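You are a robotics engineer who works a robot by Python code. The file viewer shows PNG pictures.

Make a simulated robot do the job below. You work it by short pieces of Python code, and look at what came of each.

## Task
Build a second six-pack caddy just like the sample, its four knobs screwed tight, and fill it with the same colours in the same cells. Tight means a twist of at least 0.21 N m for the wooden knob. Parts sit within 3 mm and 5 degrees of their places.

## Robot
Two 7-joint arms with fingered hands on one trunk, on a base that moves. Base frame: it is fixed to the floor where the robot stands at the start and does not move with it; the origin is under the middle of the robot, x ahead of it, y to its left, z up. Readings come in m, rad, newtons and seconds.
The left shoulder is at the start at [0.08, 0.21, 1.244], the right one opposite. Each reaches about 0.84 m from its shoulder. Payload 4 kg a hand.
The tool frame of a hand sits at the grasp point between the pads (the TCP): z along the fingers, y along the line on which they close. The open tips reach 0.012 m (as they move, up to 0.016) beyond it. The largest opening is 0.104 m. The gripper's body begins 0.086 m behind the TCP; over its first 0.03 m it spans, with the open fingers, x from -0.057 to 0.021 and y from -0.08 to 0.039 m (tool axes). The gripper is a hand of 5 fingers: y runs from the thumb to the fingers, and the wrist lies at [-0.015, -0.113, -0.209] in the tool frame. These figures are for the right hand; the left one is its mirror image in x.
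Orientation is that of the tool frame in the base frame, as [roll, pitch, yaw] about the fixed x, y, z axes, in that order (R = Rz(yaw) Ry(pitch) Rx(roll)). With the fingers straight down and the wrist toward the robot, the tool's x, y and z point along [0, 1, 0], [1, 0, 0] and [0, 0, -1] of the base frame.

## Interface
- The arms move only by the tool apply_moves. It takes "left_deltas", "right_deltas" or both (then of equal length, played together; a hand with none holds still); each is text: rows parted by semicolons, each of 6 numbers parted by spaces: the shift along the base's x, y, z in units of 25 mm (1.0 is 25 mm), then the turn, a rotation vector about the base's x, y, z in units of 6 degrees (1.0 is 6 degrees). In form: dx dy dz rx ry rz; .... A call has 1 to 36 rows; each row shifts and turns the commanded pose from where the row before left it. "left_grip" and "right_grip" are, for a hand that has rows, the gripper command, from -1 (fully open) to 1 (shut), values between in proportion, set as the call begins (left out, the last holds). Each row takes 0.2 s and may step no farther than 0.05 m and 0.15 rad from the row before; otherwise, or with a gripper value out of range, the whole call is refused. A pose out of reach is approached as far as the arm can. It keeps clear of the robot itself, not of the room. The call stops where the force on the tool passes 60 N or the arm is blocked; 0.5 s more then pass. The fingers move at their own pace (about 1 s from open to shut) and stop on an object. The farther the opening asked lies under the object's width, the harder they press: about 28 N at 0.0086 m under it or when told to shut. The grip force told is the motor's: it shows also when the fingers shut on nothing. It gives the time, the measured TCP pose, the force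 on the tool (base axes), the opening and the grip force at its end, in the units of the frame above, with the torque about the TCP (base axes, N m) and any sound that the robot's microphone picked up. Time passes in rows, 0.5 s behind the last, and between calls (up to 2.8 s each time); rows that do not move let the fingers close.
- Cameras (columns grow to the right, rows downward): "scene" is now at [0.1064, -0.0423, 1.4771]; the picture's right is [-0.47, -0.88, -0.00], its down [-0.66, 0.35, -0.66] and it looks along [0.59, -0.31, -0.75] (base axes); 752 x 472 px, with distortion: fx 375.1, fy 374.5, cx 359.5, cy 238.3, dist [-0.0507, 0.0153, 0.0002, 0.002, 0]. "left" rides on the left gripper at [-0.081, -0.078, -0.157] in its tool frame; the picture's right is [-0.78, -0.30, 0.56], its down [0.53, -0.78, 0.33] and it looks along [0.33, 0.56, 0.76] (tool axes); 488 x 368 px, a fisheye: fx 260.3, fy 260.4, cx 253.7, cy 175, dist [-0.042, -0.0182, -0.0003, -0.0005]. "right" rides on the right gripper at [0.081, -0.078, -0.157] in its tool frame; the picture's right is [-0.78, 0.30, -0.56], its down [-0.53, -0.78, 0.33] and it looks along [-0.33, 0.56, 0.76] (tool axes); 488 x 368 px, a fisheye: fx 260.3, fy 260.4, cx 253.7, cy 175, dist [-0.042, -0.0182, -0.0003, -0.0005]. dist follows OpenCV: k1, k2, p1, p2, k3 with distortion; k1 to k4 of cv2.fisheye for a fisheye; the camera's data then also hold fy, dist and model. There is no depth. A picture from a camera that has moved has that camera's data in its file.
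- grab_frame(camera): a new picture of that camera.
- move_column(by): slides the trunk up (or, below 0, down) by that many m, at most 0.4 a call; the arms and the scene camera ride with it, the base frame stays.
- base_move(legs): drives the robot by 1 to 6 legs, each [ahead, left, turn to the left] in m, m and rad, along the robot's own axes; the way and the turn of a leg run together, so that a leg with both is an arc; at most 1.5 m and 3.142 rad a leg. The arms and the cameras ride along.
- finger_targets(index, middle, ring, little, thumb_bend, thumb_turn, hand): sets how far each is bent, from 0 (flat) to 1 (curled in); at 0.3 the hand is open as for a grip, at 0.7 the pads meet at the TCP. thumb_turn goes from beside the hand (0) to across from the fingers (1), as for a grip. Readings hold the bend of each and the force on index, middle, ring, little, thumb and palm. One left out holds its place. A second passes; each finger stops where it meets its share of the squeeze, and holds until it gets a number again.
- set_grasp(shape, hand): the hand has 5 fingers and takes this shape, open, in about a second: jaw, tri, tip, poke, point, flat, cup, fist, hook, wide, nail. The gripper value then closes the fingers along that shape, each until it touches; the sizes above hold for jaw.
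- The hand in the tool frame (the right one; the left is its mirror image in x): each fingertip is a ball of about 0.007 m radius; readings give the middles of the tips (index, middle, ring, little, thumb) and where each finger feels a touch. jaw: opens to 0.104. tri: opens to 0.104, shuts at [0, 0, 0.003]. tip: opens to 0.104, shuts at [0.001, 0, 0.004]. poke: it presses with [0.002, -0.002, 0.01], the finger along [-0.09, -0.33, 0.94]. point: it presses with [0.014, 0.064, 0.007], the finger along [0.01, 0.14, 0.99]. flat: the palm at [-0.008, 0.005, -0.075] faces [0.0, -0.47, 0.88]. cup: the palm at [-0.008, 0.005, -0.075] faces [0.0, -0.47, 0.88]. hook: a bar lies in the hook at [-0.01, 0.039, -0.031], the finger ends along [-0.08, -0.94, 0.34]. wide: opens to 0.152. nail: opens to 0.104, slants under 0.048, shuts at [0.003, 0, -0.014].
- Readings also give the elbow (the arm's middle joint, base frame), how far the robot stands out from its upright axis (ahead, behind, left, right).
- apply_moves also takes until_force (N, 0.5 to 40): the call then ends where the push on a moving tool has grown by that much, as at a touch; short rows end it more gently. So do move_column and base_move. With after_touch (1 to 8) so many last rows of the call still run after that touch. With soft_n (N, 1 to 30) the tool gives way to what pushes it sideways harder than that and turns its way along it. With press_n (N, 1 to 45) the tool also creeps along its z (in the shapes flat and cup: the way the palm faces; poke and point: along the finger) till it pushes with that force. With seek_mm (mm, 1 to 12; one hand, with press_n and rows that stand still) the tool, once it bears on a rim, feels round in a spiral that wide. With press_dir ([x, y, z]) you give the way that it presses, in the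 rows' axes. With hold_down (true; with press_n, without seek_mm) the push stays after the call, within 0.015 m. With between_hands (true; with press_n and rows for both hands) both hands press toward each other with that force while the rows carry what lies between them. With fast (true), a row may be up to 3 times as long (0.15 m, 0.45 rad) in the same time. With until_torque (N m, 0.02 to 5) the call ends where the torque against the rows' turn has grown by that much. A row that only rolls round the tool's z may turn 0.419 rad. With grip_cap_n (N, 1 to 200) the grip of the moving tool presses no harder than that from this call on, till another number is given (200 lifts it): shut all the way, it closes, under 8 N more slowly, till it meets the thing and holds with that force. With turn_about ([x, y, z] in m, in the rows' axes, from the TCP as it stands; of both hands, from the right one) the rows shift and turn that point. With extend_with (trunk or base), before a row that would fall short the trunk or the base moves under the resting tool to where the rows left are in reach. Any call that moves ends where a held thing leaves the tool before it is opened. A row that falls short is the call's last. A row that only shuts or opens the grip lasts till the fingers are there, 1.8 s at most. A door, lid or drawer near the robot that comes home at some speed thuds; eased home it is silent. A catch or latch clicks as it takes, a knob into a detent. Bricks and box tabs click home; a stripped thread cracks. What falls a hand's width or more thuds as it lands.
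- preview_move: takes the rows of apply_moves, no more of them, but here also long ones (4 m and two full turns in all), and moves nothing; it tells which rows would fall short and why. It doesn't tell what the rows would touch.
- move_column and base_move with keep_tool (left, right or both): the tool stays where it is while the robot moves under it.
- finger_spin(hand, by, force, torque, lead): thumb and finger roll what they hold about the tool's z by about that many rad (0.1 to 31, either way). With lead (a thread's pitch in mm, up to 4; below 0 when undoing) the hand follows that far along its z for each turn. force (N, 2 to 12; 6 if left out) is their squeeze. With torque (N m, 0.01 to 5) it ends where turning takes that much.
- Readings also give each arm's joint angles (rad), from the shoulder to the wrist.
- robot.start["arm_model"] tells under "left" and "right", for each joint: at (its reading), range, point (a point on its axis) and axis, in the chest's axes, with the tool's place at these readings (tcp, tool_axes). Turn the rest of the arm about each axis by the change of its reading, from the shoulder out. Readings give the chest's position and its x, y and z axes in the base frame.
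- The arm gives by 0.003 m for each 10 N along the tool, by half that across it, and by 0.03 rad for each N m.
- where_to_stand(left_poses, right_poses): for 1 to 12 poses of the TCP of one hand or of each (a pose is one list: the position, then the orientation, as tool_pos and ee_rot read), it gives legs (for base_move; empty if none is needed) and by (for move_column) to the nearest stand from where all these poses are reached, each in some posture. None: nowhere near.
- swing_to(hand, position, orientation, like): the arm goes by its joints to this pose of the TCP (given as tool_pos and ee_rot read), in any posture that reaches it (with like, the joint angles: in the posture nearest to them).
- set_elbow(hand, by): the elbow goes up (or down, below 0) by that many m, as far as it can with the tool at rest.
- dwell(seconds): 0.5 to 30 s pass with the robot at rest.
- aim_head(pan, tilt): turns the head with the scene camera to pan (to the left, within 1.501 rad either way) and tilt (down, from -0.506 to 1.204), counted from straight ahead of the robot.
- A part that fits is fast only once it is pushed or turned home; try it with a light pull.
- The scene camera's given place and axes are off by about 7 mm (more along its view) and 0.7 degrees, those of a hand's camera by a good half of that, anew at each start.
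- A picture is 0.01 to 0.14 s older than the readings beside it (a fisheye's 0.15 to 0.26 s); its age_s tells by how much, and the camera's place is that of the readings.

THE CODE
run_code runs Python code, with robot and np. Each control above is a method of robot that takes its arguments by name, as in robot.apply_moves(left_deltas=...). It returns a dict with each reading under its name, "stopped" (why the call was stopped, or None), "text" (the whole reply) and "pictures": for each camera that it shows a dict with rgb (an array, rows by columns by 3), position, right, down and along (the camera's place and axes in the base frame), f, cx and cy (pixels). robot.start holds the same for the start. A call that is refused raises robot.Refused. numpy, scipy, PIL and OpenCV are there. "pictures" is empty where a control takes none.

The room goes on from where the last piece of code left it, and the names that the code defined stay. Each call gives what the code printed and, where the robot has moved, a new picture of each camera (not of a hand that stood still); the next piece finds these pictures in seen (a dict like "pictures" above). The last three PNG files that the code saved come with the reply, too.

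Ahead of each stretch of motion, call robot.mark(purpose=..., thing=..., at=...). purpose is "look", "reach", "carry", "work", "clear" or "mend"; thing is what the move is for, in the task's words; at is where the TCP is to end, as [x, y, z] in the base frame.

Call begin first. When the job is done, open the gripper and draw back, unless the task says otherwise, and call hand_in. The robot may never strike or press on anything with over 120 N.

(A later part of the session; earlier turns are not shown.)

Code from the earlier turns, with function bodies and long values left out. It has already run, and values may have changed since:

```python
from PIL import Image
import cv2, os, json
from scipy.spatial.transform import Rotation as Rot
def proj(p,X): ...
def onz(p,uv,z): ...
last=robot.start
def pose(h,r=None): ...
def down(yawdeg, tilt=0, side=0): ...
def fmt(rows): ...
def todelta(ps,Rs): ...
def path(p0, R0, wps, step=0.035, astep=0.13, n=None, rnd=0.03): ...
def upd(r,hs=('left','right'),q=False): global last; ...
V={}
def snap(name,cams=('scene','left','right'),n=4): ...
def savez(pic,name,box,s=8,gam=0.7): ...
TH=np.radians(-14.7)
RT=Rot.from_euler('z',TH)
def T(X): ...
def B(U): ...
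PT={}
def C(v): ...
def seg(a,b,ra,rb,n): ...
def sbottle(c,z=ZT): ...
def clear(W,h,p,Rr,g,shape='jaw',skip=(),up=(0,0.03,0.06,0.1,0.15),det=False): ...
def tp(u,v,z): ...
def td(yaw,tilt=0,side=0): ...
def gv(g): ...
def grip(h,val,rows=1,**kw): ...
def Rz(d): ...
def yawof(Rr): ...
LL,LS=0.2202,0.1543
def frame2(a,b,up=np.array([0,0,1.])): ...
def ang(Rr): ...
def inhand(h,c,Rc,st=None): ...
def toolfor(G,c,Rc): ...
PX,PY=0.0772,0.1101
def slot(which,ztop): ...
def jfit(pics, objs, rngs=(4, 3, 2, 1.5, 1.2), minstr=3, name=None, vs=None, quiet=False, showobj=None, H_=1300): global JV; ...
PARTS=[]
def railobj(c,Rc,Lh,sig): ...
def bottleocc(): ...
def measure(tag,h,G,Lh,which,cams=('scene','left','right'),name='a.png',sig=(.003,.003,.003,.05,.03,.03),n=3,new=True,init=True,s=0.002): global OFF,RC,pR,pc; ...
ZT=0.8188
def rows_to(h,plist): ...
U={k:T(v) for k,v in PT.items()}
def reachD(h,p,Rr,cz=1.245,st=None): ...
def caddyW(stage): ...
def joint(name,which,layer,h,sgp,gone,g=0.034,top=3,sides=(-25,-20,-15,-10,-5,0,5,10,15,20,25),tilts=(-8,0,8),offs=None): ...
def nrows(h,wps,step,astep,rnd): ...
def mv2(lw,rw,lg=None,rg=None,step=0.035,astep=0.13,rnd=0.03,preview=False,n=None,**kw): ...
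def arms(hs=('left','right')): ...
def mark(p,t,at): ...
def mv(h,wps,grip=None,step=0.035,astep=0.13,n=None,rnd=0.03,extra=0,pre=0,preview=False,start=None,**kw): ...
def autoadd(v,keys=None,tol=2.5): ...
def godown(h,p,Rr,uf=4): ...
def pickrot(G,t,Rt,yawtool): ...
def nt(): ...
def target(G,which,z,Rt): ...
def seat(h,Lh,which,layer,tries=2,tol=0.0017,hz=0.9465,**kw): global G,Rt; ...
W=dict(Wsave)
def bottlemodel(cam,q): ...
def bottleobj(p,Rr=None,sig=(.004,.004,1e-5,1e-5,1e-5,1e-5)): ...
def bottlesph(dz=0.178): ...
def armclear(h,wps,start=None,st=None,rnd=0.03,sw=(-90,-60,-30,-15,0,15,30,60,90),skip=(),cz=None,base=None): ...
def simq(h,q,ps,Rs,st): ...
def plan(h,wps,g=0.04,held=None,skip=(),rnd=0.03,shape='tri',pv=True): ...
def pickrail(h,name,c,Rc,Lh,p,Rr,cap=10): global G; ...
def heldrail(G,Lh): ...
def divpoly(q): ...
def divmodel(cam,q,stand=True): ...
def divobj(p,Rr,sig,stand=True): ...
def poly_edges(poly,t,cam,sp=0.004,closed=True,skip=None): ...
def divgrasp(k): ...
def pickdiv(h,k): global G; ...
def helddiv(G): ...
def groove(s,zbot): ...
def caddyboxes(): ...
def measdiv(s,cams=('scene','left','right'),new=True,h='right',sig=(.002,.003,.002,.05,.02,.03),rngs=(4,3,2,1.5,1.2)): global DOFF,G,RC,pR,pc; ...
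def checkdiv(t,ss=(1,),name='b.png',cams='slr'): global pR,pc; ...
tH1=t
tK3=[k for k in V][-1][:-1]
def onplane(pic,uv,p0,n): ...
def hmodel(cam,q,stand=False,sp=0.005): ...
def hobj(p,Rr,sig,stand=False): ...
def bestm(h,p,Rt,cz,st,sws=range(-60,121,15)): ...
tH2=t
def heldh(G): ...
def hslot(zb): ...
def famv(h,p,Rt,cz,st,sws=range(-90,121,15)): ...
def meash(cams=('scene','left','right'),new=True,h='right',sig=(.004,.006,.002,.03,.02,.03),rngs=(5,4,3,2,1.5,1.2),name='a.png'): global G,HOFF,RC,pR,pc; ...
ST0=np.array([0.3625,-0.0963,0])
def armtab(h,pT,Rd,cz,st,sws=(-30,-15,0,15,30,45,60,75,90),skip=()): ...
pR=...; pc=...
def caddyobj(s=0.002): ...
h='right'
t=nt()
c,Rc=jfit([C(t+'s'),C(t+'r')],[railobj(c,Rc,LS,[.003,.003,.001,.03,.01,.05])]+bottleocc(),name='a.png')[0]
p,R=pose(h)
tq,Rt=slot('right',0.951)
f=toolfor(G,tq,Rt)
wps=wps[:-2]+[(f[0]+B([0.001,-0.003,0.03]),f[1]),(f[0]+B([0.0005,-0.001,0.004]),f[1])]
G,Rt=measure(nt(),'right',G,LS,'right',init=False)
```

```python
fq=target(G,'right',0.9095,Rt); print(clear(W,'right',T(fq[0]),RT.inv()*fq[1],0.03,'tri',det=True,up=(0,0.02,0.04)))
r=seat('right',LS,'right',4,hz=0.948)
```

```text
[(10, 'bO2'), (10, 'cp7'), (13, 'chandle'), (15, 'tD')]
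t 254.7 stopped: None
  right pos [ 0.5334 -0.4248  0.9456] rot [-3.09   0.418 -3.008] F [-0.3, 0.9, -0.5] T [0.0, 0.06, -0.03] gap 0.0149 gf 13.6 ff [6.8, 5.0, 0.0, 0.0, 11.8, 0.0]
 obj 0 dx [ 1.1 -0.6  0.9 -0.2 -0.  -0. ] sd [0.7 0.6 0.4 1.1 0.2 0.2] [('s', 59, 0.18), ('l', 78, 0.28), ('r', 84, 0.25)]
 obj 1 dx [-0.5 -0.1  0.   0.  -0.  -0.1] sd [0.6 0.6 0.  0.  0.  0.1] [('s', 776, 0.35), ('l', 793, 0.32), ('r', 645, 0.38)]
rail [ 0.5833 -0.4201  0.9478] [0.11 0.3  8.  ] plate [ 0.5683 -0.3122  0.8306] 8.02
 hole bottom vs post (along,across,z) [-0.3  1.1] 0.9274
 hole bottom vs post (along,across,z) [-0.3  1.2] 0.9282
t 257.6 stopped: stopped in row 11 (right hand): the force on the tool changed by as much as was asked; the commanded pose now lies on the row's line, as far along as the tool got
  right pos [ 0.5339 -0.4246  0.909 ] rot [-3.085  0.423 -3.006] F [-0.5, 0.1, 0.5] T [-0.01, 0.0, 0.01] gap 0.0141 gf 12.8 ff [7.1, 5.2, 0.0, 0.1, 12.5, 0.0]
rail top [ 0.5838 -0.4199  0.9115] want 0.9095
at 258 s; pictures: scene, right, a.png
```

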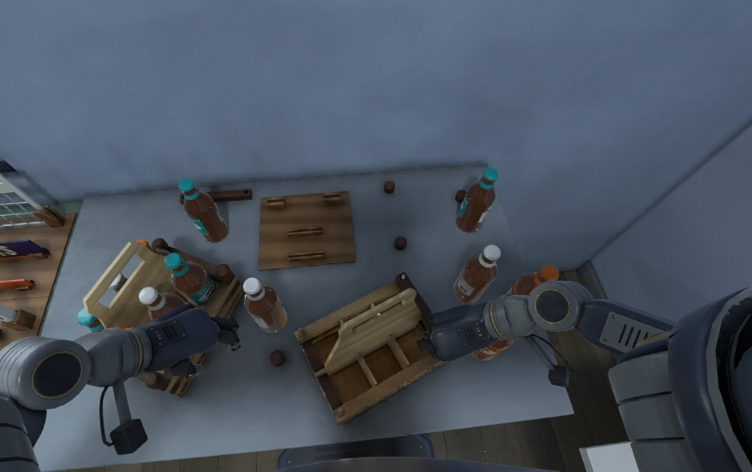

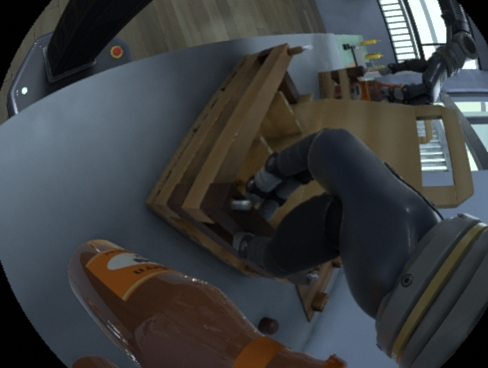

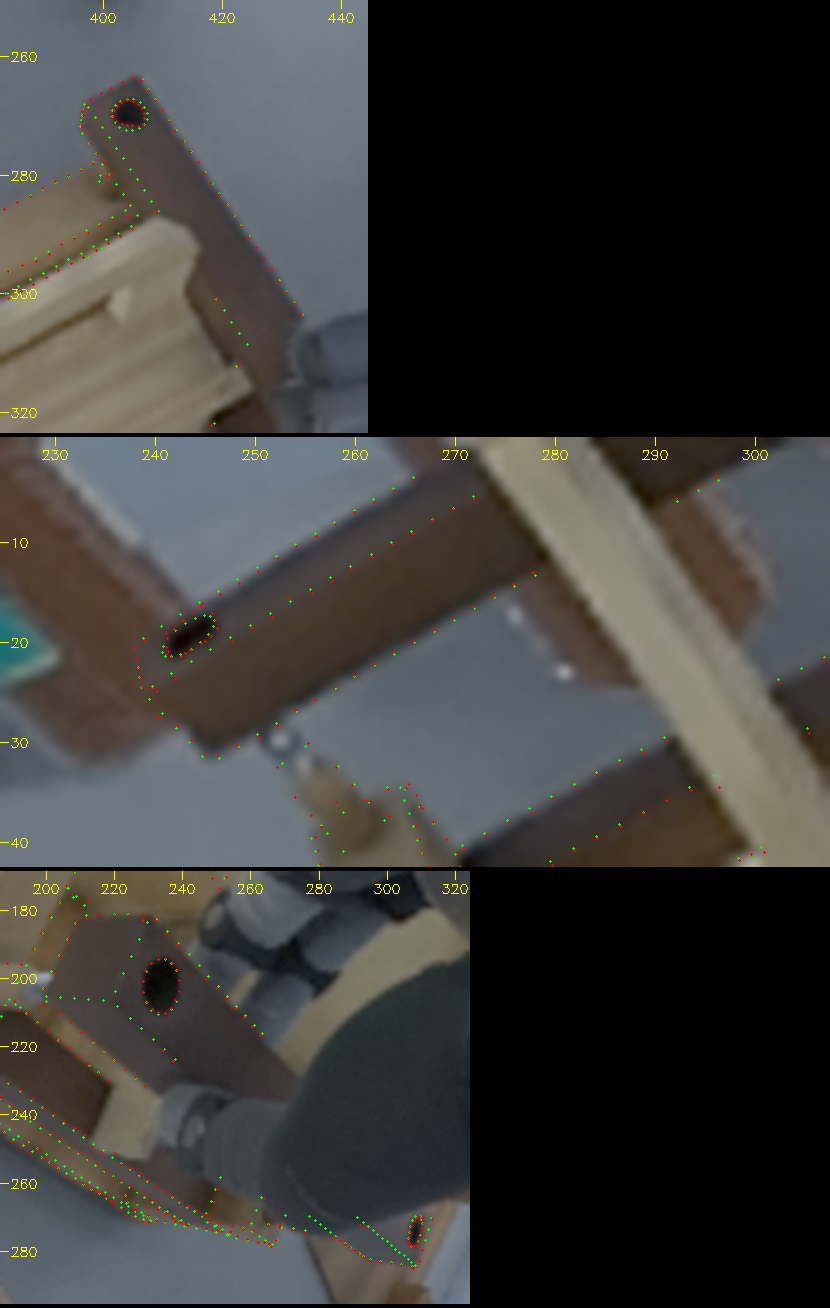

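```python
t=nt(); G,Rt=measure(t,'right',G,LS,'right',init=False,name=None)
PARTS.append(([0,-PY,0.07],[PX+0.0107,0.01,0.01])); caddyboxes()
c,Rc=frame2(PT['DR1r'],B(U['DR1l']))
o=jfit([C(t+'s'),C(tH2+'r'),C(tH1+'r'),C('47r')],[railobj(c,Rc,LS,[.004,.004,.0005,1e-5,1e-5,.03]),bottleobj(np.r_[PT['bT2'][:2],ZT],Rot.identity(),[.003,.003,.001,1e-5,1e-5,1e-5])],name='a.png',showobj=[0],H_=1400)
c,Rc=o[0]; DR1c=(c,Rc); print(T(c),yawof(Rc)-np.degrees(TH),T(o[1][0]))
savez(C(tK3+'r'),'b.png',(100,80,240,270),6,0.6)
```

```text
obj 0 dx [-0.9 -0.7 -0.5  0.7  0.2  0.3] sd [0.7 0.6 0.3 1.3 0.2 0.3] [('s', 58, 0.24), ('l', 93, 0.18), ('r', 62, 0.27)]
 obj 1 dx [ 0.1  0.   0.   0.  -0.  -0.1] sd [0.6 0.6 0.  0.  0.  0.1] [('s', 724, 0.37), ('l', 766, 0.31), ('r', 573, 0.35)]
rail [ 0.5831 -0.4208  0.9109] [0.56 0.24 8.33] plate [ 0.5684 -0.3122  0.8306] 7.91
 hole bottom vs post (along,across,z) [-0.5  1.2] 0.8906
 hole bottom vs post (along,across,z) [-0.5  0.1] 0.8913
 obj 0 dx [ 0.3 -0.9  0.1 -0.  -0.   1.1] sd [0.8 1.  0.4 0.  0.  0.2] [('s', 154, 0.24), ('r', 186, 0.15), ('r', 119, 0.26), ('r', 120, 0.23)]
 obj 1 dx [ 3.5  2.6 -0.4  0.   0.  -0. ] sd [0.8 0.8 0.7 0.  0.  0. ] [('s', 66, 0.51), ('r', 66, 0.61), ('r', 39, 0.76), ('r', 26, 0.51)]
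[1.0448 0.1842 0.8395] 89.22772826969407 [0.9437 0.1786 0.8184]
at 258 s; pictures: a.png, b.png
```

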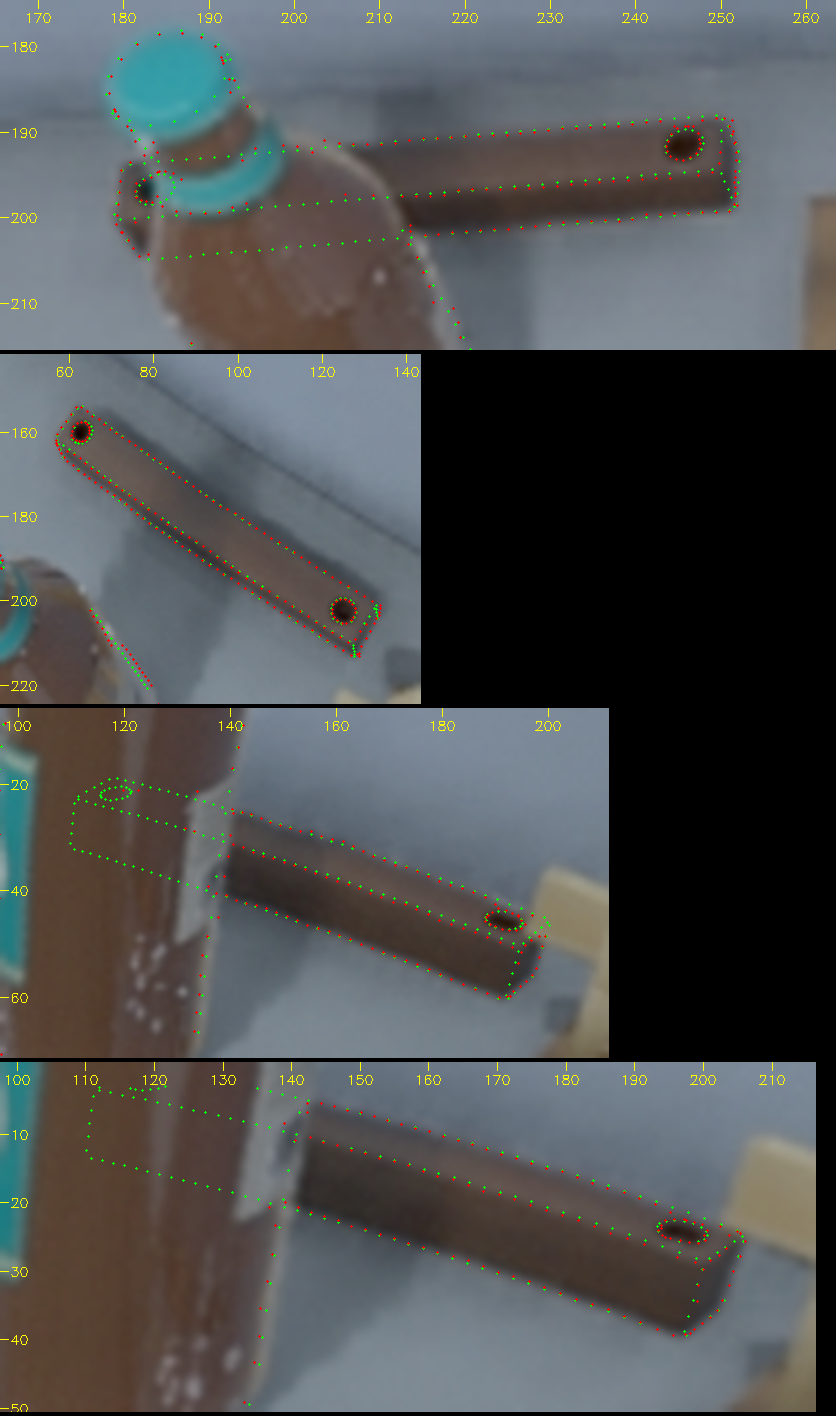

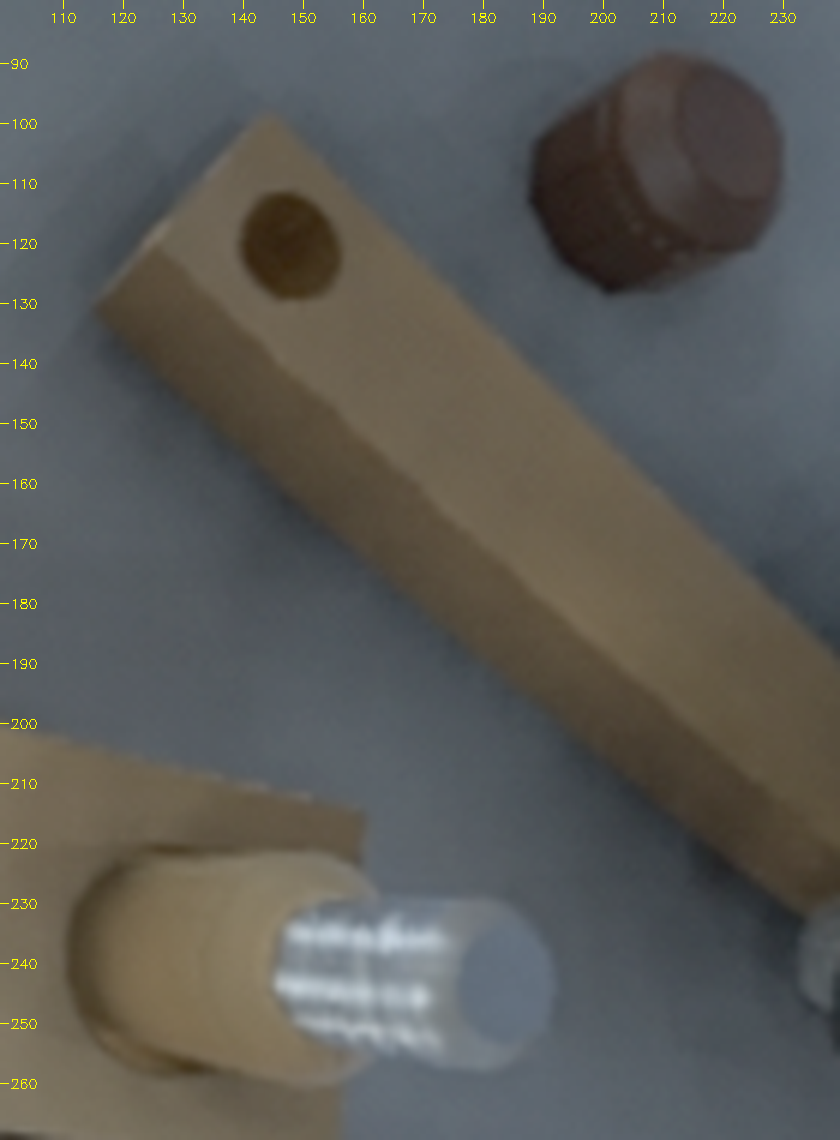

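```python
pr=C(tH2+'r')
for uv in [(72,146),(105,168.3),(140,190)]: print(T(onz(pr,np.array(uv,float),ZT)).round(4))
print(W['wall'](np.array([[1.0,0.15,0.85]])))
PT['bT2']=np.r_[o[1][0][:2],1.008]; U['bT2']=T(PT['bT2']); W['bT2']=sbottle(U['bT2'])
cT=T(pc); Mp=RT.inv()*pR; ye=yawof(Rc)-np.degrees(TH)-90
res=[]
for off in(0.046,0.049,0.052):
    for sd in(12,15,18,21,24):
        for tl in(4,8,12,16):
            p1=np.r_[T(c)[:2],0.8355]+down(ye).apply([-off,0,0])
            d1=clear(W,'left',p1,down(ye,tl,sd),0.032,'tri',skip=('DR1',),det=True,up=(0,0.02,0.04,0.07,0.1,0.15))
            d=clear(W,'left',np.r_[(cT+Mp.apply([-off,PY,0]))[:2],0.9065],down(-67.3,tl,sd),0.030,'tri',det=True,up=(0,0.02,0.04,0.06))
            res.append((min(d[0][0],d1[0][0]),off,sd,tl,d1[:2],d[:3]))
for r_ in sorted(res,reverse=True)[:14]: print(r_)
```

```text
[1.0876 0.2759 0.8188]
[1.0869 0.1829 0.8188]
[1.0861 0.0993 0.8188]
[0.095]
(11, 0.052, 21, 16, [(11, 'wall'), (12, 'bT2')], [(12, 'cp7'), (17, 'tA'), (22, 'chandle')])
(10, 0.052, 24, 16, [(10, 'wall'), (17, 'bT2')], [(12, 'cp7'), (17, 'tA'), (22, 'cp2')])
(10, 0.049, 24, 16, [(10, 'wall'), (14, 'bT2')], [(14, 'cp7'), (18, 'tA'), (22, 'cp2')])
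(10, 0.046, 24, 16, [(10, 'wall'), (12, 'bT2')], [(16, 'cp7'), (20, 'tA'), (21, 'chandle')])
(9, 0.049, 21, 16, [(9, 'bT2'), (11, 'wall')], [(14, 'cp7'), (18, 'tA'), (20, 'chandle')])
(8, 0.052, 24, 12, [(8, 'wall'), (21, 'bT2')], [(11, 'cp7'), (18, 'tA'), (23, 'chandle')])
(8, 0.052, 21, 12, [(8, 'wall'), (16, 'bT2')], [(11, 'cp7'), (18, 'tA'), (20, 'chandle')])
(8, 0.052, 18, 12, [(8, 'wall'), (12, 'bT2')], [(11, 'cp7'), (17, 'chandle'), (18, 'tA')])
(8, 0.052, 15, 12, [(8, 'bT2'), (9, 'wall')], [(11, 'cp7'), (15, 'chandle'), (18, 'tA')])
(8, 0.049, 24, 12, [(8, 'wall'), (19, 'bT2')], [(13, 'cp7'), (19, 'tA'), (20, 'chandle')])
(8, 0.049, 21, 12, [(8, 'wall'), (14, 'bT2')], [(13, 'cp7'), (18, 'chandle'), (19, 'tA')])
(8, 0.049, 18, 12, [(8, 'wall'), (10, 'bT2')], [(13, 'cp7'), (15, 'chandle'), (19, 'tA')])
(8, 0.046, 24, 12, [(8, 'wall'), (17, 'bT2')], [(15, 'cp7'), (18, 'chandle'), (21, 'tA')])
(8, 0.046, 21, 12, [(8, 'wall'), (12, 'bT2')], [(15, 'chandle'), (15, 'cp7'), (21, 'tA')])
at 258 s; pictures: none, as the robot has not moved
```

```python
print([(k,np.round(T(V[k]['position']),2).tolist()) for k in V if k[-1]=='s'][-16:])
pa=C('61s'); savez(pa,'a.png',(470,190,620,330),7,0.5)
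savez(C(tH2+'r'),'b.png',(0,80,200,230),6,0.7)
```

```text
[('52s', [0.46, -0.11, 1.55]), ('53s', [0.46, -0.11, 1.55]), ('54s', [0.46, -0.11, 1.55]), ('55s', [0.46, -0.11, 1.55]), ('56s', [0.46, -0.11, 1.55]), ('57s', [0.46, -0.11, 1.66]), ('58s', [0.31, -0.1, 1.66]), ('59s', [0.31, -0.11, 1.66]), ('60s', [0.31, -0.11, 1.66]), ('61s', [0.31, -0.11, 1.66]), ('62s', [0.31, -0.11, 1.66]), ('63s', [0.46, -0.11, 1.59]), ('64s', [0.46, -0.11, 1.59]), ('65s', [0.46, -0.11, 1.59]), ('66s', [0.46, -0.11, 1.59]), ('67s', [0.46, -0.11, 1.59])]
at 258 s; pictures: a.png, b.png
```

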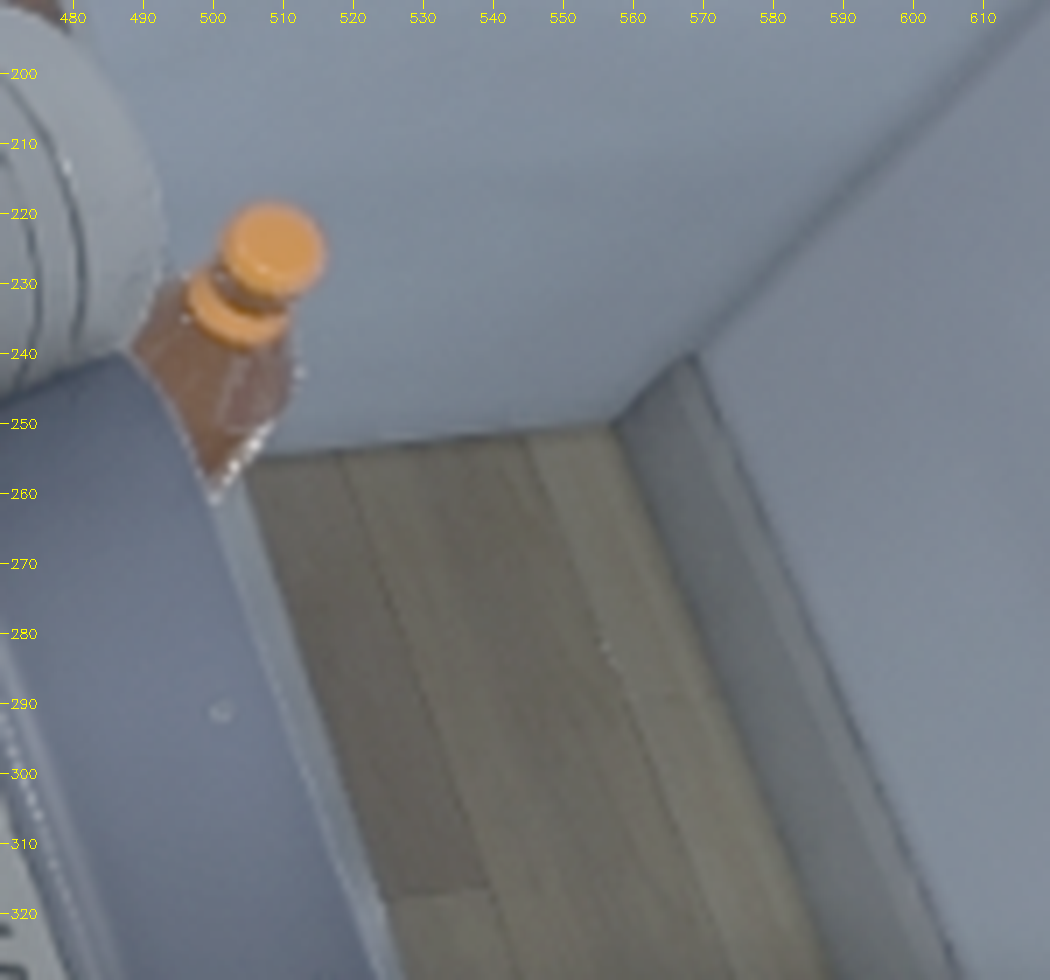

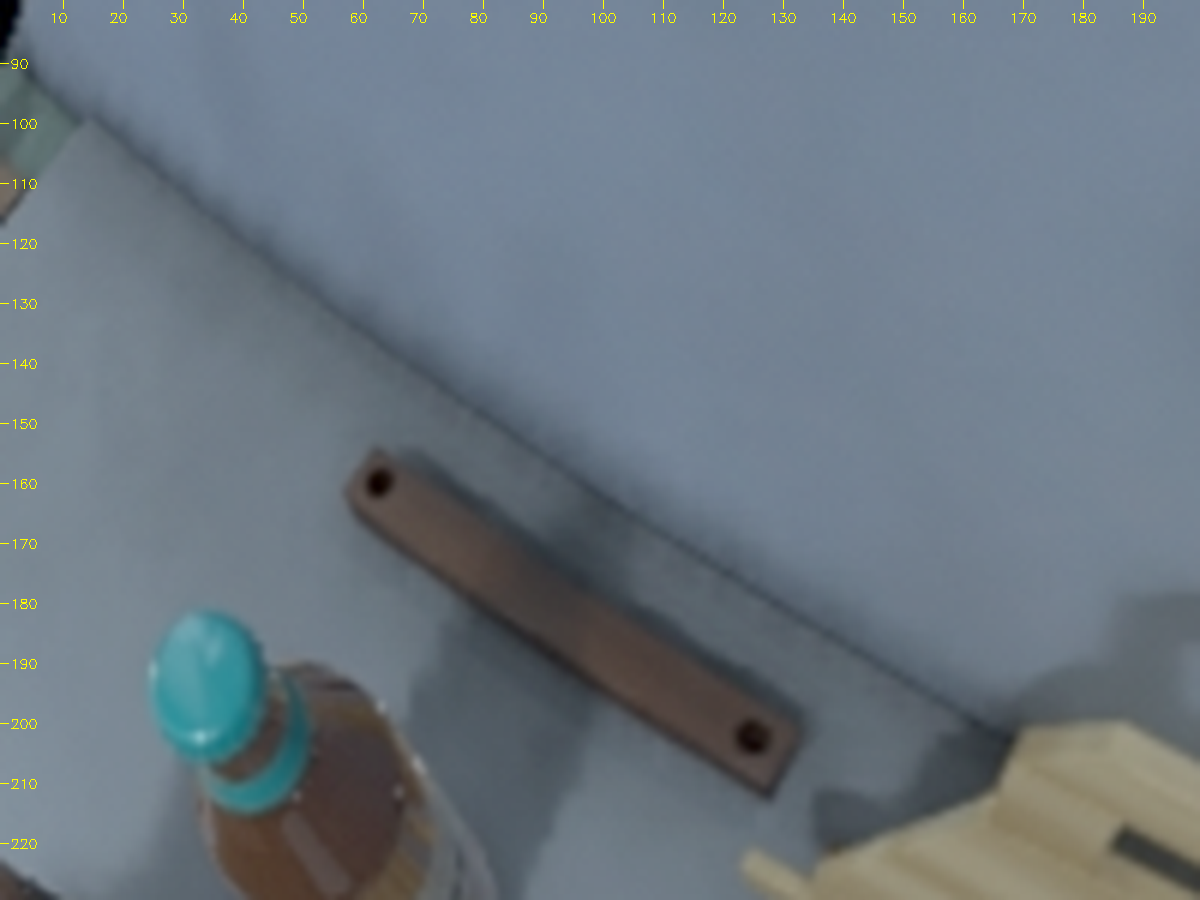

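```python
for uv in [(508,254.8),(530,252.6),(556,250.3)]: print(T(onz(pa,np.array(uv,float),0.0)).round(4))
# table back edge near its right corner, same picture
savez(pa,'a.png',(350,125,490,185),8,0.7)
```

```text
[ 1.0845 -0.9524  0.    ]
[ 1.0847 -1.0685 -0.    ]
[ 1.0831 -1.2071  0.    ]
at 258 s; pictures: a.png
```

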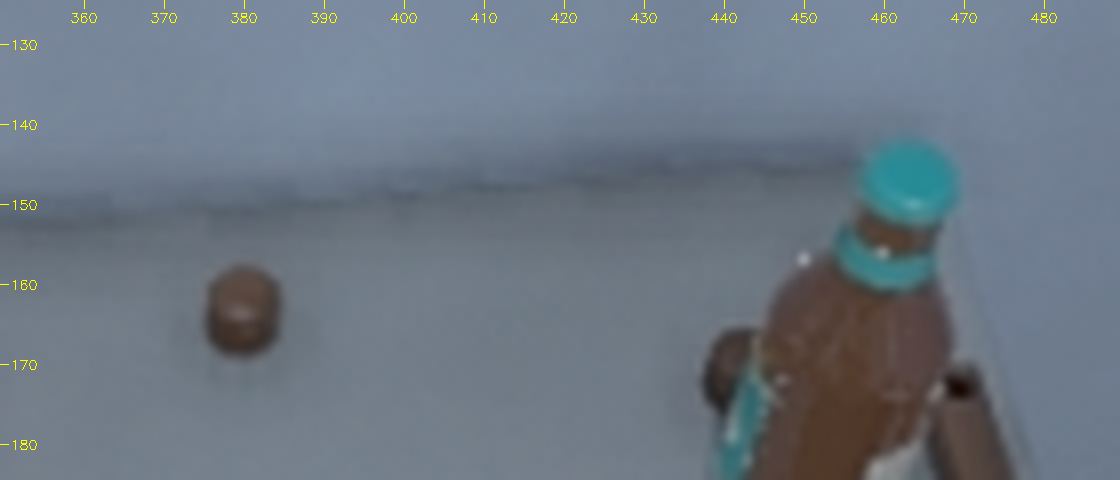

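```python
def handsph(h,g,shape='jaw'):
    f=g/0.104; S_=[]
    for i,(x,dz,xm) in enumerate([(0.006,0,0.012),(-0.011,0,-0.008),(-0.028,-0.004,-0.028),(-0.043,-0.018,-0.047)]):
        curled=(shape=='tri' and i>1) or (shape=='tip' and i>0)
        m=np.array([xm,0.027,-0.075])
        if curled:
            pip=np.array([x,0.022,-0.026+min(0,dz/3)]); dip=np.array([x,-0.002,-0.032]); S_+=seg(m,pip,0.011,0.0095,4)+seg(pip,dip,0.0095,0.0085,3)+seg(dip,[x,-0.016,-0.052],0.0085,0.0075,3)
        else:
            tip=np.array([x,g/2+0.007,0.004+dz]); ch=tip-m; Lc=np.linalg.norm(ch[1:]); nn=np.array([0,ch[2],-ch[1]])/Lc; b=0.021+(0.084+dz-Lc)*0.8
            pip=m+0.47*ch+b*nn; dip=m+0.84*ch+0.58*b*nn
            S_+=seg(m,pip,0.011,0.0095,5)+seg(pip,dip,0.0095,0.0085,4)+seg(dip,tip,0.0085,0.0075,3)
    S_+=seg([0,-0.025,-0.078],[0,-0.030-0.017*f,-0.045],0.017,0.013,3)+seg([0,-0.030-0.017*f,-0.045],[0,-g/2-0.007,0.002],0.013,0.008,5)
    for x in(0.006,-0.018,-0.042): S_+=seg([x,0.018,-0.083],[x*0.7-0.005,-0.035,-0.11],0.016,0.022,4)
    S_+=seg([-0.015,-0.048,-0.122],[-0.015,-0.085,-0.172],0.031,0.035,4)+[np.r_[-0.015,-0.113,-0.209,0.05]]
    S_+=[np.r_[0.086,-0.084,-0.168,0.02]]+seg([0.02,-0.075,-0.16],[0.07,-0.082,-0.168],0.008,0.008,3)
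    S_=np.array(S_)
    if h=='left': S_[:,0]*=-1
    return S_
# check the model against the pictures of the left hand as it stands
def showhand(h,pic,g,shape,box,s,name):
    p,R=pose(h,pic['state']); S_=handsph(h,g,shape); X=p+R.apply(S_[:,:3]); savez(pic,name,box,s,0.55); a=np.array(Image.open(name))
    for x,r in zip(X,S_[:,3]):
        d=np.linalg.norm(x-pic['position'])
        if d<0.06: continue
        uv=proj(pic,x); cv2.circle(a,(int((uv[0]-box[0]+.5)*s),int((uv[1]-box[1]+.5)*s)),int(r/d*pic['f']*s),(0,255,0),1)
    Image.fromarray(a).save(name)
showhand('left',C(t+'l'),0.0412,'tri',(150,90,320,300),5,'a.png')
showhand('right',C('56l'),0.003,'tri',(0,0,130,130),8,'b.png') if '56l' in V else None
showhand('right',C('47l'),0.0142,'tri',(130,20,290,230),6,'c.png')
```

```text
at 258 s; pictures: a.png, b.png, c.png
```

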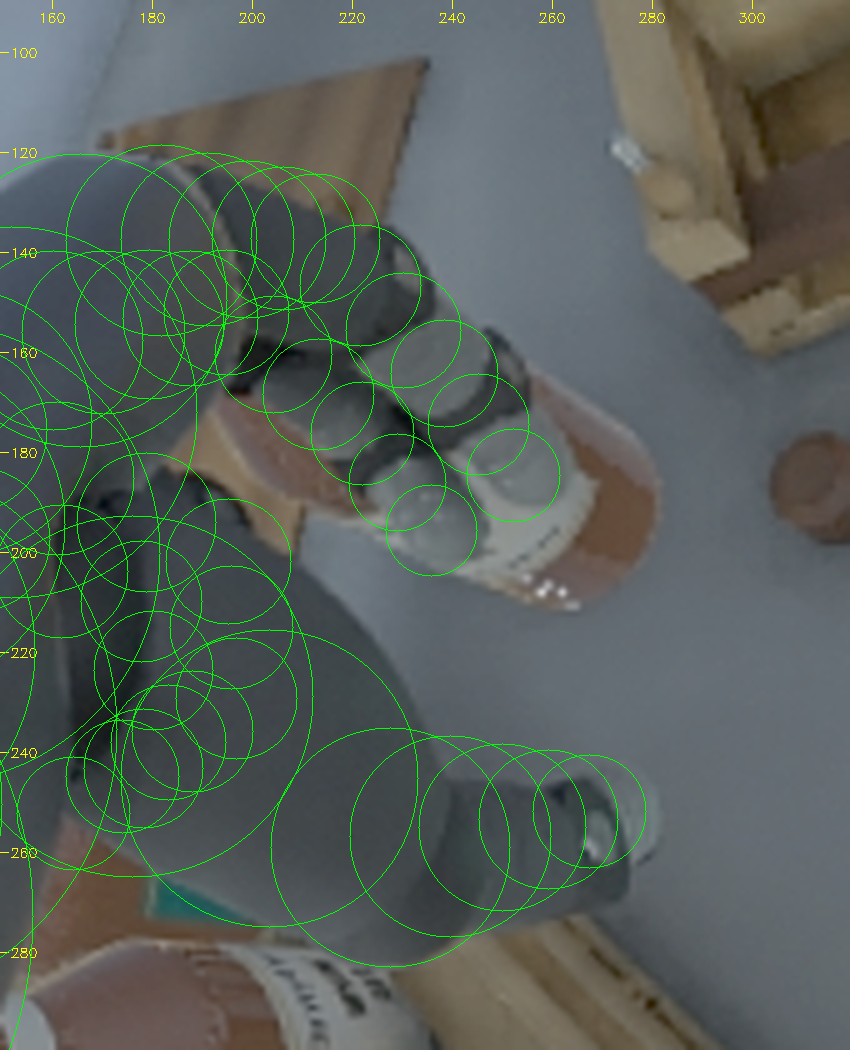

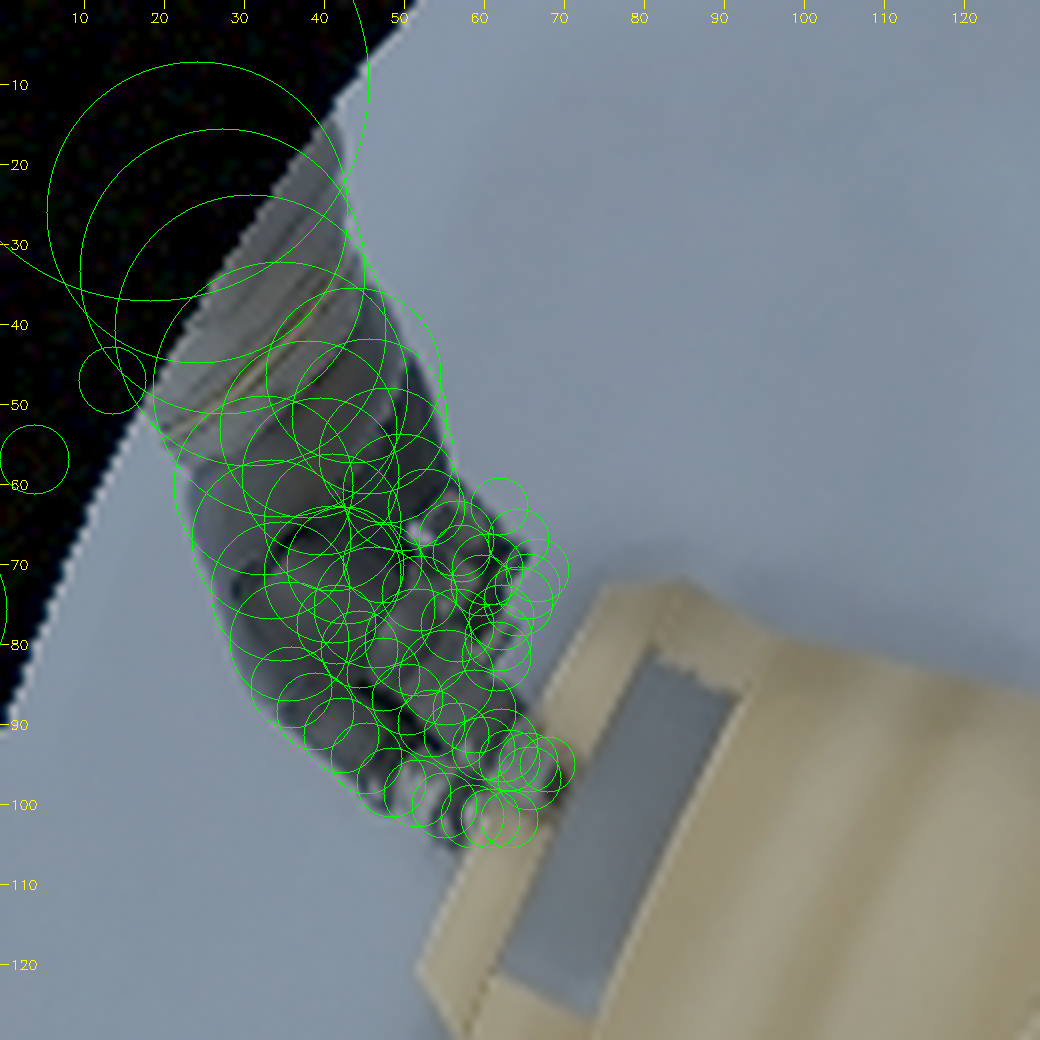

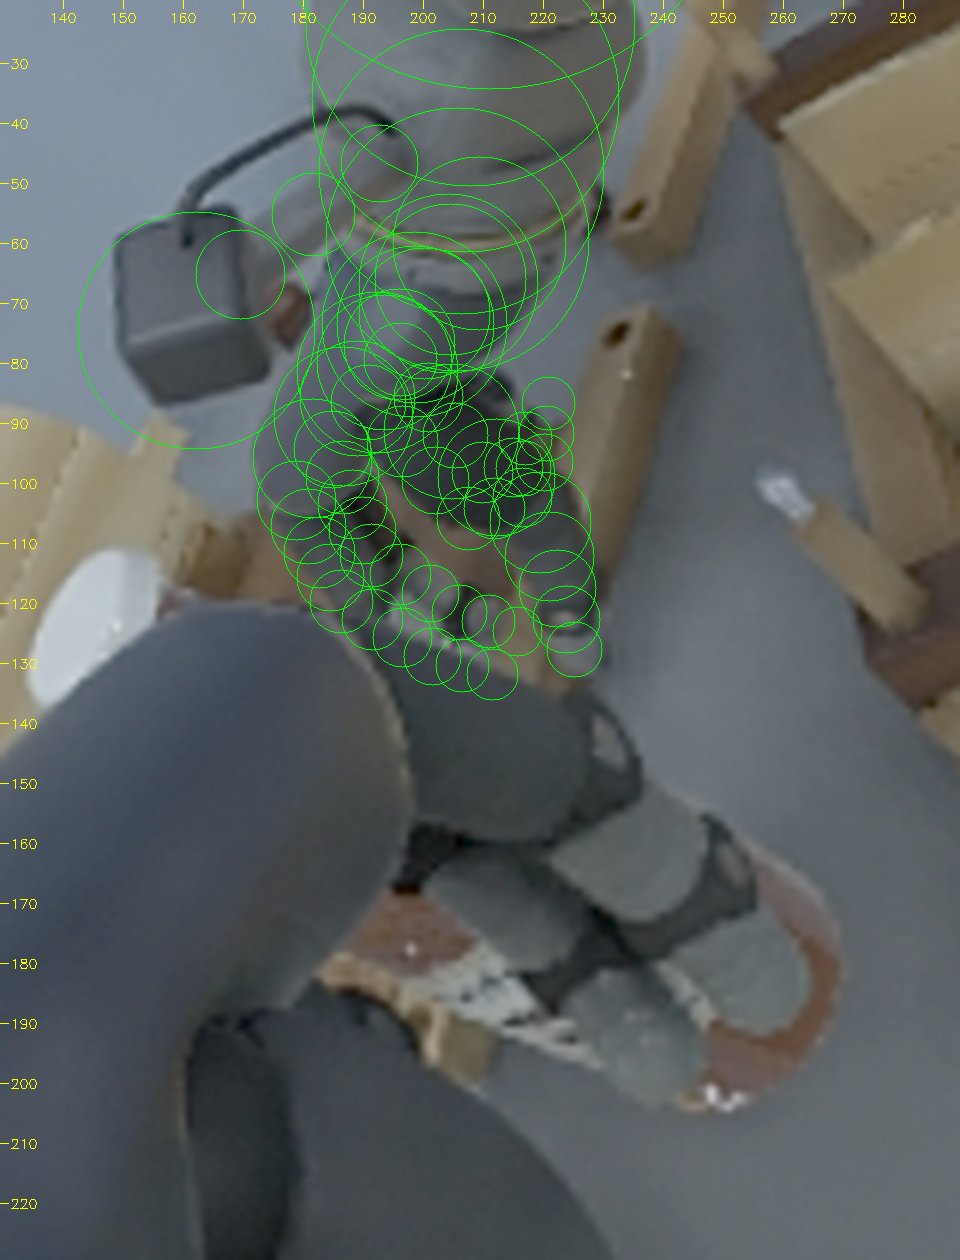

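```python
W['wall']=lambda X:1.088-X[...,0]
c,Rc=DR1c; res=[]
for g in(0.08,0.09,0.10):
  for off in(0.046,0.05,0.054):
    for sd in(12,15,18,21,24):
        for tl in(0,3,6):
            p1=np.r_[T(c)[:2],0.8355]+down(ye).apply([-off,-(g/2-0.0135),0])
            S_=handsph('left',g,'tri'); X=p1+down(ye,tl,sd).apply(S_[:,:3]); low=(X[:,2]-S_[:,3]).min()
            d1=clear(W,'left',p1,down(ye,tl,sd),g,'tri',skip=('DR1',),det=True,up=(0,0.02,0.04,0.07,0.1,0.15))
            d=clear(W,'left',np.r_[(cT+Mp.apply([-off,PY,0]))[:2],0.9065],down(-67.3,tl,sd),0.030,'tri',det=True,up=(0,0.02,0.04,0.06))
            res.append((min(d[0][0],d1[0][0]),g,off,sd,tl,round(low,4),d1[:2],d[:3]))
for r_ in sorted(res,reverse=True)[:24]: print(r_)
```

```text
(8, 0.1, 0.054, 24, 6, 0.8197, [(9, 'bT2'), (10, 'wall')], [(8, 'cp7'), (15, 'chandle'), (17, 'tA')])
(8, 0.1, 0.054, 21, 6, 0.8197, [(8, 'bT2'), (10, 'wall')], [(8, 'cp7'), (13, 'chandle'), (17, 'tA')])
(8, 0.09, 0.054, 24, 6, 0.8202, [(8, 'wall'), (12, 'bT2')], [(8, 'cp7'), (15, 'chandle'), (17, 'tA')])
(8, 0.09, 0.054, 21, 6, 0.8202, [(8, 'wall'), (9, 'bT2')], [(8, 'cp7'), (13, 'chandle'), (17, 'tA')])
(8, 0.09, 0.05, 24, 6, 0.8202, [(8, 'bT2'), (8, 'wall')], [(11, 'chandle'), (11, 'cp7'), (20, 'tA')])
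(7, 0.1, 0.054, 24, 3, 0.8227, [(9, 'bT2'), (9, 'wall')], [(7, 'cp7'), (15, 'chandle'), (17, 'tA')])
(7, 0.1, 0.054, 21, 3, 0.8227, [(9, 'bT2'), (9, 'wall')], [(7, 'cp7'), (13, 'chandle'), (17, 'tA')])
(7, 0.09, 0.054, 24, 3, 0.823, [(7, 'wall'), (12, 'bT2')], [(7, 'cp7'), (15, 'chandle'), (17, 'tA')])
(7, 0.09, 0.054, 21, 3, 0.8229, [(7, 'wall'), (12, 'bT2')], [(7, 'cp7'), (13, 'chandle'), (17, 'tA')])
(7, 0.09, 0.054, 18, 3, 0.8229, [(7, 'bT2'), (8, 'wall')], [(7, 'cp7'), (10, 'chandle'), (17, 'tA')])
(7, 0.09, 0.05, 24, 3, 0.823, [(7, 'wall'), (8, 'bT2')], [(10, 'cp7'), (11, 'chandle'), (19, 'tA')])
(7, 0.09, 0.05, 21, 3, 0.8229, [(7, 'wall'), (8, 'bT2')], [(9, 'chandle'), (10, 'cp7'), (20, 'tA')])
(7, 0.08, 0.054, 21, 6, 0.8207, [(7, 'wall'), (11, 'bT2')], [(8, 'cp7'), (13, 'chandle'), (17, 'tA')])
(6, 0.1, 0.054, 24, 0, 0.8219, [(8, 'wall'), (9, 'bT2')], [(6, 'cp7'), (15, 'chandle'), (17, 'tA')])
(6, 0.1, 0.054, 21, 0, 0.8221, [(8, 'wall'), (9, 'bT2')], [(6, 'cp7'), (13, 'chandle'), (17, 'tA')])
(6, 0.1, 0.054, 18, 0, 0.8223, [(8, 'bT2'), (8, 'wall')], [(6, 'cp7'), (10, 'chandle'), (16, 'tA')])
(6, 0.1, 0.05, 24, 6, 0.8197, [(6, 'bT2'), (10, 'wall')], [(11, 'chandle'), (11, 'cp7'), (20, 'tA')])
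(6, 0.1, 0.05, 21, 3, 0.8227, [(6, 'bT2'), (9, 'wall')], [(9, 'chandle'), (10, 'cp7'), (20, 'tA')])
(6, 0.1, 0.05, 21, 0, 0.8221, [(6, 'bT2'), (8, 'wall')], [(9, 'chandle'), (9, 'cp7'), (19, 'tA')])
(6, 0.09, 0.054, 24, 0, 0.8219, [(6, 'wall'), (12, 'bT2')], [(6, 'cp7'), (15, 'chandle'), (17, 'tA')])
(6, 0.09, 0.054, 21, 0, 0.8221, [(6, 'wall'), (12, 'bT2')], [(6, 'cp7'), (13, 'chandle'), (17, 'tA')])
(6, 0.09, 0.054, 18, 0, 0.8223, [(6, 'wall'), (11, 'bT2')], [(6, 'cp7'), (10, 'chandle'), (16, 'tA')])
(6, 0.09, 0.054, 15, 0, 0.8226, [(6, 'wall'), (7, 'bT2')], [(6, 'cp7'), (8, 'chandle'), (16, 'tA')])
(6, 0.09, 0.05, 24, 0, 0.8219, [(6, 'wall'), (8, 'bT2')], [(9, 'cp7'), (11, 'chandle'), (19, 'tA')])
at 258 s; pictures: none, as the robot has not moved
```

```python
g1=0.08
Rg=td(ye-3,5,20); pg=np.r_[c[:2],0.8357]+td(ye).apply([-0.051,-(g1/2-0.0135),0]); hov=pg+[0,0,0.04]
print(T(pg),clear(W,'left',T(pg),RT.inv()*Rg,g1,'tri',skip=('DR1',),det=True))
pl,Rl=pose('left')
lw=[(tp(0.68,0.085,1.075),td(-35,2,8)),(tp(0.93,0.07,1.07),td(-5,5,18)),(hov+B([-0.01,-0.025,0.10]),Rg),(hov+B([-0.003,-0.006,0.03]),Rg),(hov,Rg)]
plan('left',lw,g1,skip=('DR1',))
print(armtab('left',T(pg),RT.inv()*Rg,1.37,ST0-[0.004,0,0]))
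p,R=pose('right'); plan('right',[(p+B([0,-0.004,0.055]),R)],0.03,skip=('cp8',),pv=False)
```

```text
[1.0177 0.1336 0.8357] [(6, 'bT2'), (6, 'wall'), (47, 'cstand'), (76, 'sampleB')]
hand clear [(6, 'wall', 57), (12, 'bT2', 57), (28, 'bW2', 6), (67, 'cstand', 57)] of 58
arm clear [(30, 'bW2'), (32, 'sampleH'), (33, 'sampleB')] end q [-0.52  0.43  0.81  1.13 -0.32 -0.65 -0.5 ] elbow [0.53 0.04 1.09]
20 every row is in reach
-30:32bW2/0.55 -15:31bW2/0.55 0:33sampleB/0.55 15:25sampleB/0.55 30:20sampleB/0.55 45:19sampleB/0.55 60:23sampleB/0.55 75:25sampleH/0.55 90:26sampleH/0.55
hand clear [(11, 'bO2', 0), (11, 'chandle', 0), (11, 'cp7', 0), (15, 'tD', 0)] of 7
arm clear [(64, 'bO2'), (99, 'bO1'), (123, 'bW1')] end q [ 1.67  1.22 -2.35  2.06  1.55 -0.7  -1.85] elbow [ 0.39 -0.59  1.28]
at 258 s; pictures: scene
```

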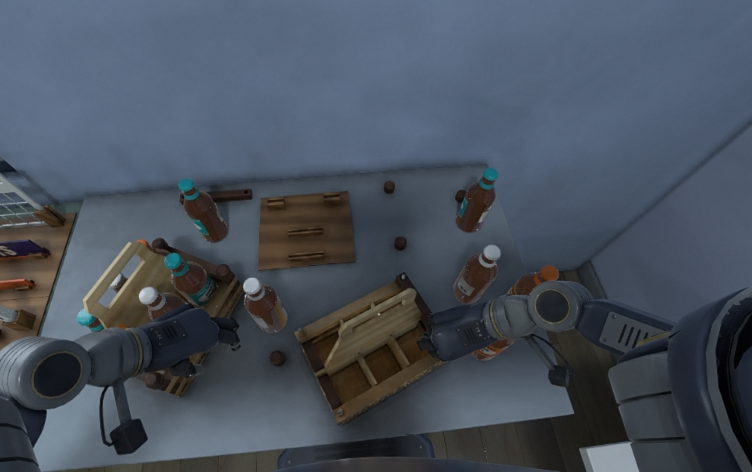

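```python
hov=pg+B([-0.004,-0.006,0.055])
lw=[(tp(0.645,0.095,1.07),td(-42,2,6)),(tp(0.93,0.07,1.07),td(-5,5,18)),(hov+B([-0.008,-0.02,0.085]),Rg),(hov,Rg)]
plan('left',lw,g1,skip=('DR1',),pv=False)
mark('clear','short dark rail',p+[0,0,0.055])
grip('right',gv(0.03))
mark('reach','short dark rail',pg)
L_=todelta(*path(*pose('left'),lw,0.03,0.11,None,0.03)); R_=todelta(*path(*pose('right'),[(p+B([0,-0.004,0.055]),R)],0.02,0.1,4,0.03))
R_=list(R_)+[np.zeros(6)]*(len(L_)-len(R_))
upd(robot.apply_moves(left_deltas=fmt(L_),right_deltas=fmt(R_),left_grip=gv(g1))); arms()
t=nt(); snap(t,n=3)
o=jfit([C(t+'s'),C(t+'l')],[railobj(c,Rc,LS,[.003,.003,.0005,1e-5,1e-5,.02]),bottleobj(np.r_[PT['bT2'][:2],ZT],Rot.identity(),[.003,.003,.001,1e-5,1e-5,1e-5])],name='a.png',H_=1400)
print(T(o[0][0]),yawof(o[0][1])-np.degrees(TH),T(o[1][0]))
```

```text
hand clear [(10, 'wall', 57), (15, 'bT2', 57), (39, 'bW2', 3), (68, 'sampleB', 26)] of 58
arm clear [(23, 'sampleH'), (36, 'sampleB'), (56, 'bW2')] end q [-1.87 -0.62  1.82  1.23 -0.32 -1.09  0.67] elbow [0.47 0.28 1.12]
t 259.1 stopped: None
  right pos [ 0.5344 -0.4248  0.9087] rot [-3.085  0.424 -3.006] F [-0.1, 0.6, -0.1] T [-0.02, 0.01, 0.02] gap 0.0293 gf 0.1 ff [0.1, 0.0, 0.1, 0.1, 0.0, 0.0]
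t 265.2 stopped: None
  left pos [ 1.0127 -0.1338  0.8888] rot [ 3.046 -0.347  1.282] F [-0.4, -0.3, -0.4] T [-0.02, 0.05, 0.0] gap 0.0799 gf 0.1 ff [0.1, 0.0, 0.0, 0.0, 0.0, 0.1]
  right pos [ 0.5331 -0.4285  0.9643] rot [-3.085  0.424 -3.006] F [-0.4, 0.3, -0.1] T [-0.01, 0.02, -0.03] gap 0.0293 gf 0.0 ff [0.1, 0.0, 0.0, 0.0, 0.1, 0.0]
   left q [-0.335, 0.593, 0.553, 0.878, -0.593, -0.635, -0.086] elbow [0.578 0.048 1.112] tcp [1.014 0.128 0.889] chest 1.3696
   right q [1.681, 1.218, -2.353, 2.073, 1.538, -0.698, -1.847] elbow [ 0.388 -0.595  1.28 ] tcp [ 0.624 -0.279  0.964] chest 1.3696
 obj 0 dx [-0.4 -1.7 -0.1 -0.  -0.  -0.4] sd [1.  1.1 0.5 0.  0.  0.3] [('s', 33, 0.22), ('l', 118, 0.21)]
 obj 1 dx [ 2.5 -0.1 -0.5 -0.  -0.  -0. ] sd [0.9 1.  0.9 0.  0.  0. ] [('s', 16, 0.46), ('l', 26, 0.53)]
[1.0465 0.1838 0.8394] 88.83481038916804 [0.9462 0.1792 0.8183]
at 265 s; pictures: scene, right, left, a.png
```

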